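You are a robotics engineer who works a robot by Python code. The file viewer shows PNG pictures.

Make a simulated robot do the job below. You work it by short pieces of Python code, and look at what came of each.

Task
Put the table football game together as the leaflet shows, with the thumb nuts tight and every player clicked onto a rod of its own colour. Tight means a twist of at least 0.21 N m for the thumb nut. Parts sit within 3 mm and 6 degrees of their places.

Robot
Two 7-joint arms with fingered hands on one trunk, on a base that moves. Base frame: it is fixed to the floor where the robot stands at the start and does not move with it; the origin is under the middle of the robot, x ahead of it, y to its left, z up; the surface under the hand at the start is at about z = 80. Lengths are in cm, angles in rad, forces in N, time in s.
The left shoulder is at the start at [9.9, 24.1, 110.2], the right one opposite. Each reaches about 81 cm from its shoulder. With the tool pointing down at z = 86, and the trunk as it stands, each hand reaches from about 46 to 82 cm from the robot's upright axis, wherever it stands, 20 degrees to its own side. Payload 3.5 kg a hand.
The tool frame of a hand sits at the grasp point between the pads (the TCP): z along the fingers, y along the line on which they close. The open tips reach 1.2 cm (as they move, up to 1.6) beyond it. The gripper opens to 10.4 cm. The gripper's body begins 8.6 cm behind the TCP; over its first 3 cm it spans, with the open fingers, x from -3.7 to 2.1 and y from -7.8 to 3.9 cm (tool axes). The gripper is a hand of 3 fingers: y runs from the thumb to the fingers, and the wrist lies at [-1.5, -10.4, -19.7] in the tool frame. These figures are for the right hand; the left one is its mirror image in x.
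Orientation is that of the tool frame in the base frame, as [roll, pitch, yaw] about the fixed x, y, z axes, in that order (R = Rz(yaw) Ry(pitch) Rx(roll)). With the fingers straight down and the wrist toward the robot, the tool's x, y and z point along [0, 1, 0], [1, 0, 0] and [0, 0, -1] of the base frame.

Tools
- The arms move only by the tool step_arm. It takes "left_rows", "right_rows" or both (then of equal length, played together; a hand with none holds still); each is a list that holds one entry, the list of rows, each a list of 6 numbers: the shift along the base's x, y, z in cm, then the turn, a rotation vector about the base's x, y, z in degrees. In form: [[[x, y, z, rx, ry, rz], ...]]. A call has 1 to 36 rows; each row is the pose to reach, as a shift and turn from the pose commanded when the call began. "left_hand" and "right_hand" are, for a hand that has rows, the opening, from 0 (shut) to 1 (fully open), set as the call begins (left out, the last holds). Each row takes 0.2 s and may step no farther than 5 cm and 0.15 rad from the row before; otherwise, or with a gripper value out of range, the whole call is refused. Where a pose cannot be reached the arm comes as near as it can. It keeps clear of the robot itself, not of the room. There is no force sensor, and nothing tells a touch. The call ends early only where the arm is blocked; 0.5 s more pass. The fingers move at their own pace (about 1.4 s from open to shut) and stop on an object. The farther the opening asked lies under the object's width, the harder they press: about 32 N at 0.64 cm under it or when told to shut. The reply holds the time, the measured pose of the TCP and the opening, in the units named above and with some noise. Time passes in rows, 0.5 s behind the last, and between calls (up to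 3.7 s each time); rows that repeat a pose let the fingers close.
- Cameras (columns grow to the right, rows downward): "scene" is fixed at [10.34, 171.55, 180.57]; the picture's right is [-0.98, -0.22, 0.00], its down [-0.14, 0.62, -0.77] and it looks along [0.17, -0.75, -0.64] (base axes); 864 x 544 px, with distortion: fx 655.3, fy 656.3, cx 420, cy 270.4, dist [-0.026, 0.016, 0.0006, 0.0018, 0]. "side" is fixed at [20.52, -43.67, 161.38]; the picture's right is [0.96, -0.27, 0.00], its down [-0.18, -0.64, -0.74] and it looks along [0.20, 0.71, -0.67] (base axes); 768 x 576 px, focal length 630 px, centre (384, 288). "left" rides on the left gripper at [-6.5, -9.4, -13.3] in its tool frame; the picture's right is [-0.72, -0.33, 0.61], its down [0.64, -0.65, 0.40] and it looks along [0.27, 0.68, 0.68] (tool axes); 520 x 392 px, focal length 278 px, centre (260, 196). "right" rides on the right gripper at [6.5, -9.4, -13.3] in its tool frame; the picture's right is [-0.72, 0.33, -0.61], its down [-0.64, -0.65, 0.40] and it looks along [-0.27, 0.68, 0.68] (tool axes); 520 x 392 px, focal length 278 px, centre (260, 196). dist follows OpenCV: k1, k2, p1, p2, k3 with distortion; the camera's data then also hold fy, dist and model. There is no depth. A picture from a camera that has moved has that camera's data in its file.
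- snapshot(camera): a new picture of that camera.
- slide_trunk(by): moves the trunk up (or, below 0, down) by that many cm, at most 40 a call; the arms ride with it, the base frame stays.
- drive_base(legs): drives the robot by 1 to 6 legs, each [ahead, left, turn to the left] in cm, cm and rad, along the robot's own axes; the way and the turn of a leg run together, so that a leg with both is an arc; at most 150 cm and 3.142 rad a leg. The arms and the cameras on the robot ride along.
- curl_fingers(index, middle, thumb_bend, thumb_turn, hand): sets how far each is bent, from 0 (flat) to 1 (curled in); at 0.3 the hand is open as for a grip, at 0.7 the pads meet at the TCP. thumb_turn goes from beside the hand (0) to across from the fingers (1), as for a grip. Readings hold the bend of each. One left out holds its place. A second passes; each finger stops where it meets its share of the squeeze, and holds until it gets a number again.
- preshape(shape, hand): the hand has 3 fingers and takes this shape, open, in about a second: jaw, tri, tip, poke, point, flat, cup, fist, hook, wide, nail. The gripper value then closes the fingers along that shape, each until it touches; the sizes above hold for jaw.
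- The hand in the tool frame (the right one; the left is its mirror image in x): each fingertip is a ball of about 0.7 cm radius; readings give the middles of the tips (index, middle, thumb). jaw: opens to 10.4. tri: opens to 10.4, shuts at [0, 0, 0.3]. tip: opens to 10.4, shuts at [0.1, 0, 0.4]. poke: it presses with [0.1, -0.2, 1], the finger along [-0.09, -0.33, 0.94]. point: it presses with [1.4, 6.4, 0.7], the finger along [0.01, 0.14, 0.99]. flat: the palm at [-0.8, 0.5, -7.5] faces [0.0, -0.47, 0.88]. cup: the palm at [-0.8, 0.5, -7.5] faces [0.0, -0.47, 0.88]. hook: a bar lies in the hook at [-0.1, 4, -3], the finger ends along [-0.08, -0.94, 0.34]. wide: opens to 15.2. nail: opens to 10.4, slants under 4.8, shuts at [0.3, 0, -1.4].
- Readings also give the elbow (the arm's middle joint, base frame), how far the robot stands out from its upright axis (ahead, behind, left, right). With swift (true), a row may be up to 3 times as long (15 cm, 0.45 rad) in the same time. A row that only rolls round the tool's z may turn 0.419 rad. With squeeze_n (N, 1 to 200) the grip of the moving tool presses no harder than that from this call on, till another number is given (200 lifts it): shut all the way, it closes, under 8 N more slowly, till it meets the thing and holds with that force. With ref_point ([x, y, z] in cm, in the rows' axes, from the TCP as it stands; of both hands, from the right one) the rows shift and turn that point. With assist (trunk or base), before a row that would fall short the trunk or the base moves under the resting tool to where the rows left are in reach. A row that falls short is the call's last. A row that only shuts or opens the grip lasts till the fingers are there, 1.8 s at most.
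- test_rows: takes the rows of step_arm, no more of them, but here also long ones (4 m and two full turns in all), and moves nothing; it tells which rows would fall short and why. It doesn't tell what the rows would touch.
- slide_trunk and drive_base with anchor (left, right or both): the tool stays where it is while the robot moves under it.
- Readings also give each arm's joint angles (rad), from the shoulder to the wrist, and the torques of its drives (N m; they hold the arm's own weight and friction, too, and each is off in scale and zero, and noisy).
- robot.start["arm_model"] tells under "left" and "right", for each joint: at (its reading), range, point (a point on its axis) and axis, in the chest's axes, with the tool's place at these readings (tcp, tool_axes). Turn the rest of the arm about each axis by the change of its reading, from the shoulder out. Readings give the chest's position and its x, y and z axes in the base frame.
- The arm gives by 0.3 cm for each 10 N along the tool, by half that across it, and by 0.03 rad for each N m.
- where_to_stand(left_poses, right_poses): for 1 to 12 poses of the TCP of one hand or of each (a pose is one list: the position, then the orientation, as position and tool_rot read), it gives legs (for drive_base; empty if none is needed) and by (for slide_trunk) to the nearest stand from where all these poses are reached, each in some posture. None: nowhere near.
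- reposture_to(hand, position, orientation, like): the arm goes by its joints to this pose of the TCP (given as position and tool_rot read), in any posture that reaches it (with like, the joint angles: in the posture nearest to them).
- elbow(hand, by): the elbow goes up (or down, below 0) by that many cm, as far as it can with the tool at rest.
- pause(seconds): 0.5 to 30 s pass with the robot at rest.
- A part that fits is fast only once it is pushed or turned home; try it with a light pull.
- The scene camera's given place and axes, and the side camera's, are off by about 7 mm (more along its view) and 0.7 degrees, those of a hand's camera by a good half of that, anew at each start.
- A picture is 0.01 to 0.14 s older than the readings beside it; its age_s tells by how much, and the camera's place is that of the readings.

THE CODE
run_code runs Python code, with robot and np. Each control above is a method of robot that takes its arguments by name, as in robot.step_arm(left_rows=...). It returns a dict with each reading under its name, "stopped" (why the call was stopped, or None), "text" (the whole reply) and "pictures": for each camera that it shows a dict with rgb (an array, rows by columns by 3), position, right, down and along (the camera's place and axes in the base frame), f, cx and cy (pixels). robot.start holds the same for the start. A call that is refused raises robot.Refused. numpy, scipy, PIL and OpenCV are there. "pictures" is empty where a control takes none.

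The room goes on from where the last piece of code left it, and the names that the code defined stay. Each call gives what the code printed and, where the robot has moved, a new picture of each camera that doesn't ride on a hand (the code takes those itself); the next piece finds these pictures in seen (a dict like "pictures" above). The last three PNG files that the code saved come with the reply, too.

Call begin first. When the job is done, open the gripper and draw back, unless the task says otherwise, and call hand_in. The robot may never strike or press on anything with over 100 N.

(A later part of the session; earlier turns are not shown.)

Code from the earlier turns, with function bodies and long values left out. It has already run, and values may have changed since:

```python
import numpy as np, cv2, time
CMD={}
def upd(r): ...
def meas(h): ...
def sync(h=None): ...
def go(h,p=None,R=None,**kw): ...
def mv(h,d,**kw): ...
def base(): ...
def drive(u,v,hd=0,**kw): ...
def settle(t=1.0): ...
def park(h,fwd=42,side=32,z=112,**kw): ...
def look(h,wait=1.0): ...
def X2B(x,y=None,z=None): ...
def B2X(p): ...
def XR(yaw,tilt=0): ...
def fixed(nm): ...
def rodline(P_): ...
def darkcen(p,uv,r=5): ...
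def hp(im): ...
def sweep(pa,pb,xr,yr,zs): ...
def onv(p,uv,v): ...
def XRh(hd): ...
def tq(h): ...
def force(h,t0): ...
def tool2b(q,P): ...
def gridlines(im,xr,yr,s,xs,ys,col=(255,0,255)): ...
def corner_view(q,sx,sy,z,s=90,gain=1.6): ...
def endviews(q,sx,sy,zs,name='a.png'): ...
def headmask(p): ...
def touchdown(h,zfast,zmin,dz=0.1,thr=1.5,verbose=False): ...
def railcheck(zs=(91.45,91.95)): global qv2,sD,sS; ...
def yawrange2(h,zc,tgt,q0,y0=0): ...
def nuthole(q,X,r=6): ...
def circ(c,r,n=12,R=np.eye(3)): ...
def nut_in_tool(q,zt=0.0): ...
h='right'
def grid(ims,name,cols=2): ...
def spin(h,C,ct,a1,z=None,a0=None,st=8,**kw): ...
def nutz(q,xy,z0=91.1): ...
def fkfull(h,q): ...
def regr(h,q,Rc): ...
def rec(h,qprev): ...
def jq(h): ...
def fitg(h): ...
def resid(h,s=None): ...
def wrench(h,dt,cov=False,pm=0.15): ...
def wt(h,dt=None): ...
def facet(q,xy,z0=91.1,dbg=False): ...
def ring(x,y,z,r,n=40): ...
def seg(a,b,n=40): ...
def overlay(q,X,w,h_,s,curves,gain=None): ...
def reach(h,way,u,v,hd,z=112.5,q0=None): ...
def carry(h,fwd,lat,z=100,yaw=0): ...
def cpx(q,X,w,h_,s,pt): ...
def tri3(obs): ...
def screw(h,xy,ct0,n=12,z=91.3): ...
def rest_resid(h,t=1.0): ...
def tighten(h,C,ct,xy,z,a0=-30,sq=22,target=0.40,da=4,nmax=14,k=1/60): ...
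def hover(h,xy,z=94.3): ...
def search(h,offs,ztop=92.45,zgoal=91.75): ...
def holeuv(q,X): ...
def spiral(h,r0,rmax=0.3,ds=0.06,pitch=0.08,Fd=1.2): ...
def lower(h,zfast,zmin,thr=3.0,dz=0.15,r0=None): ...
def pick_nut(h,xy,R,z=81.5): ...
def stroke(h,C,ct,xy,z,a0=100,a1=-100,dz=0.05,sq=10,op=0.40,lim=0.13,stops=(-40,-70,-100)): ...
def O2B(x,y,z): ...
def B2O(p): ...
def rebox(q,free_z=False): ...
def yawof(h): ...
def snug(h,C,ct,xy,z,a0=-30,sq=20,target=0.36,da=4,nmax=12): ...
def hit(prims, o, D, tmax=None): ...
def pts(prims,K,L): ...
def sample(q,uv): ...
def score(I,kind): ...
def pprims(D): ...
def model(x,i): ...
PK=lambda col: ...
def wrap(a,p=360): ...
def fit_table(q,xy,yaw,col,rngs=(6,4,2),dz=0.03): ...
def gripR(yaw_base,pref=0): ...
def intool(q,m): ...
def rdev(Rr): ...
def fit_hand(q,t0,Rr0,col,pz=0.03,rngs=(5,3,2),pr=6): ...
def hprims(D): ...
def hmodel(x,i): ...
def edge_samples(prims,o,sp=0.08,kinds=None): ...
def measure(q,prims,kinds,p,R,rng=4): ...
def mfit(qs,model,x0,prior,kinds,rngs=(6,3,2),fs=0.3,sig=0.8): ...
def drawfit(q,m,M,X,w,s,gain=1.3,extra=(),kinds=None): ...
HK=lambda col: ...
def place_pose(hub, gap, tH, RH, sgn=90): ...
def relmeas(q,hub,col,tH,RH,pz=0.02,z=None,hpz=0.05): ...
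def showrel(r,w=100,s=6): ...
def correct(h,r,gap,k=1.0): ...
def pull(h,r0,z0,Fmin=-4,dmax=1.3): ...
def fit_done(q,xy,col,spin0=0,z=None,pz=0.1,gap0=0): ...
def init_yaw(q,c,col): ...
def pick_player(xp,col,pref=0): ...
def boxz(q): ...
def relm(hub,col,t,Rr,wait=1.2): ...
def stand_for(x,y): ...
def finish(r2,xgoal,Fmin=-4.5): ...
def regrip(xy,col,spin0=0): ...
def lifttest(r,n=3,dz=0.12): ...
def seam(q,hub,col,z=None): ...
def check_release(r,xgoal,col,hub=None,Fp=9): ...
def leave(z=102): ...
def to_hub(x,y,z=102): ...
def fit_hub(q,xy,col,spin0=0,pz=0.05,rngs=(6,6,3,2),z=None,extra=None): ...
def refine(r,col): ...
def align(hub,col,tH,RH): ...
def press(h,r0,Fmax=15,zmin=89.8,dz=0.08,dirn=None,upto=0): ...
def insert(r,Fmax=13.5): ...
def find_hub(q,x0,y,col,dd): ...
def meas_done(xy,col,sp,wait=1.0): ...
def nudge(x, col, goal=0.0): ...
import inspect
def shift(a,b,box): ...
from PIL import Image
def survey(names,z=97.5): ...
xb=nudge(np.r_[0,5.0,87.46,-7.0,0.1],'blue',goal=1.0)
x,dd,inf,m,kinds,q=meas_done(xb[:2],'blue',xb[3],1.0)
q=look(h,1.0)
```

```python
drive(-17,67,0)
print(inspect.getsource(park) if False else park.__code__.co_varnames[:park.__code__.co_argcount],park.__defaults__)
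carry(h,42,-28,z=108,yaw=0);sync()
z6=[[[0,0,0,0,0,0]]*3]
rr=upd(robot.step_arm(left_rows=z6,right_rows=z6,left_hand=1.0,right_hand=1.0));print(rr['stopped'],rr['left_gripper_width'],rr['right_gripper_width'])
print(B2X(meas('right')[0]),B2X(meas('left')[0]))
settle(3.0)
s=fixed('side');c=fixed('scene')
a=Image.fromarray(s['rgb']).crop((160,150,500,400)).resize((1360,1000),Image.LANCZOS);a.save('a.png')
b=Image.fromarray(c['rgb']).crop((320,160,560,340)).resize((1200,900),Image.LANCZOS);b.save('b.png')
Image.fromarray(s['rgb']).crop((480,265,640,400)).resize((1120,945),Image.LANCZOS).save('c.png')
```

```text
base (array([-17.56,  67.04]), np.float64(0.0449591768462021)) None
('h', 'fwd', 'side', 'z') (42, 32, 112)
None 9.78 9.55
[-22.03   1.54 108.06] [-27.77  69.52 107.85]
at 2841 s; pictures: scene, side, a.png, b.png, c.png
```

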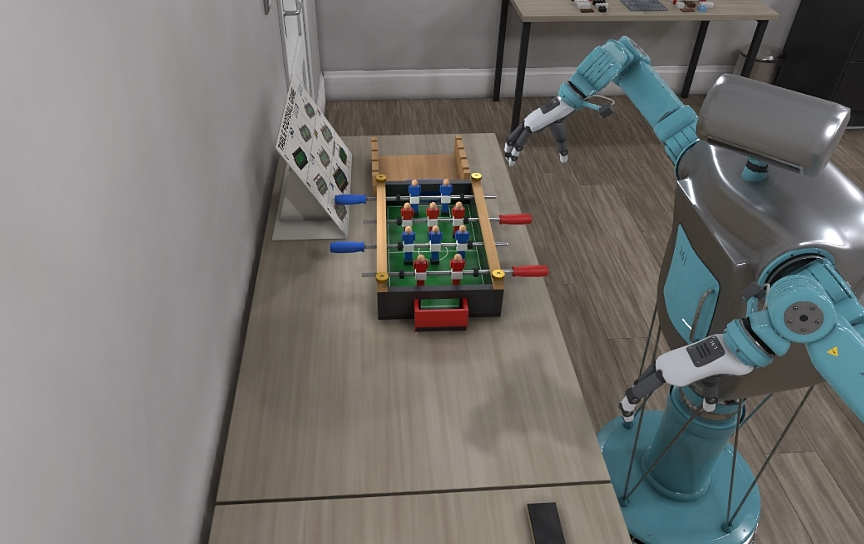

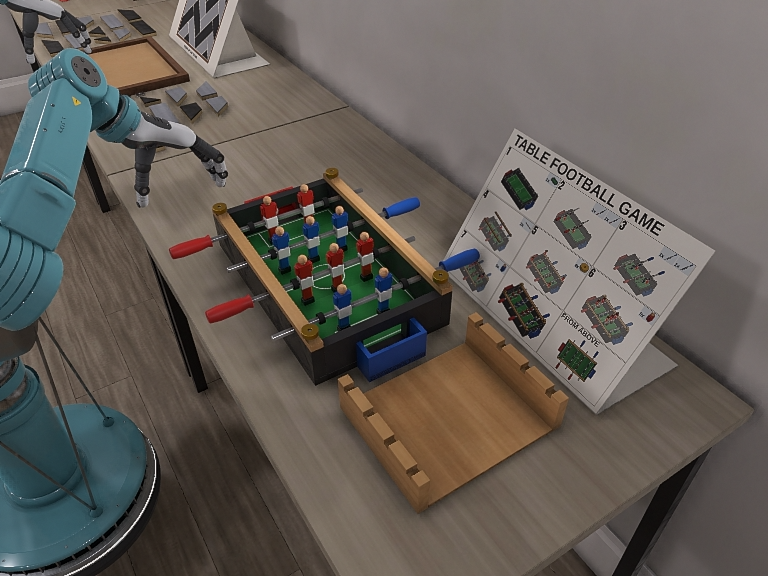

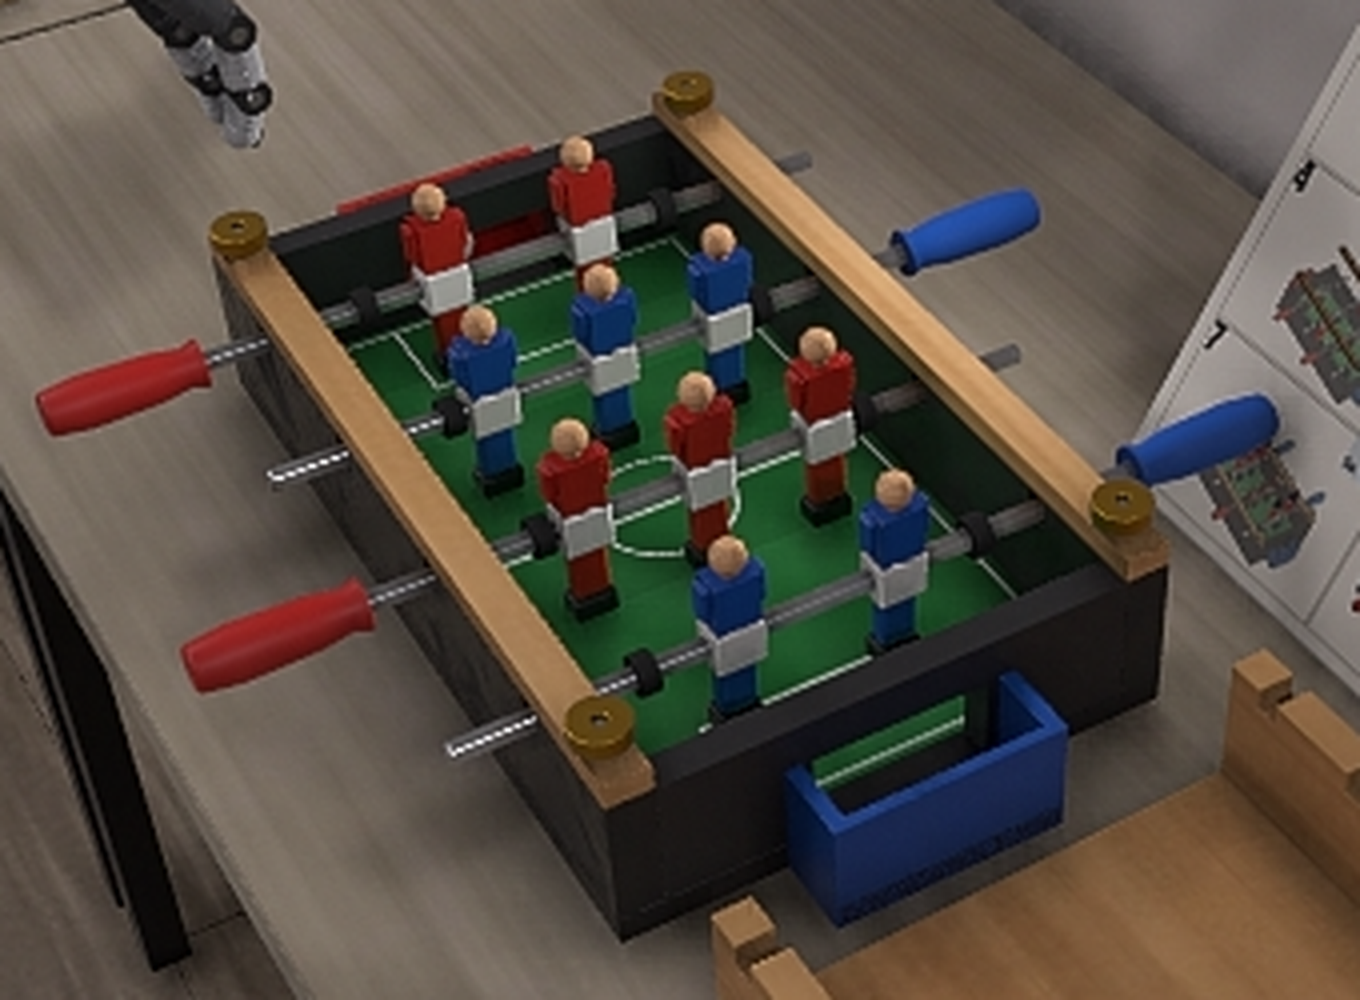

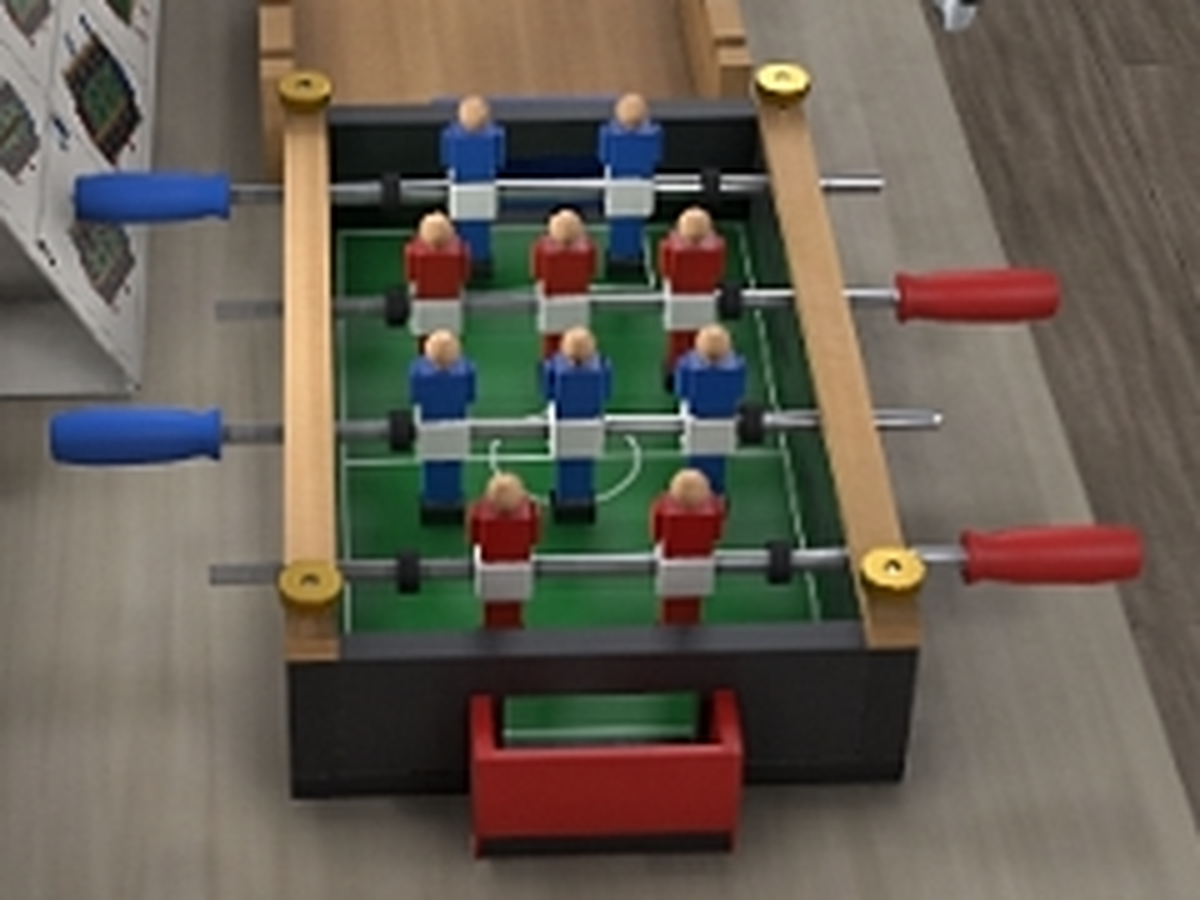

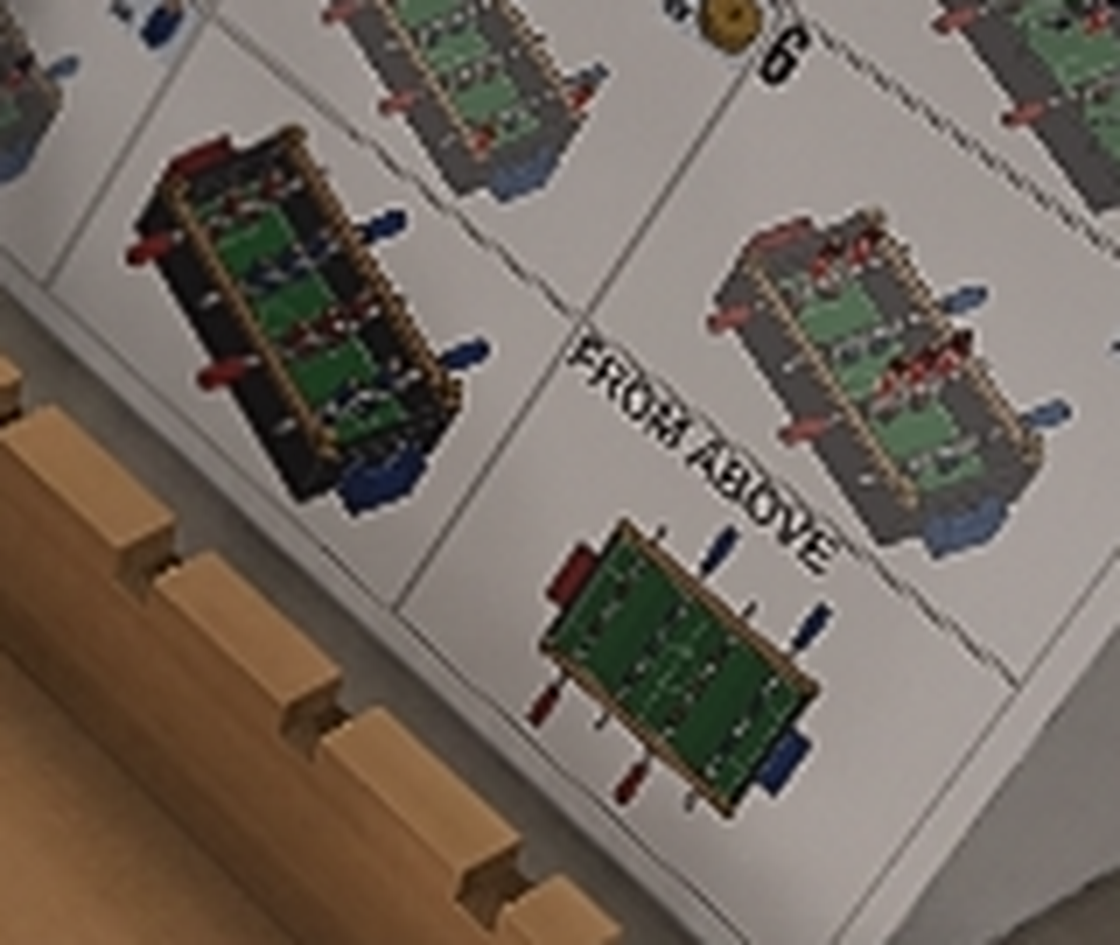

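Request:
hand_in()

```text
Handed in.
```

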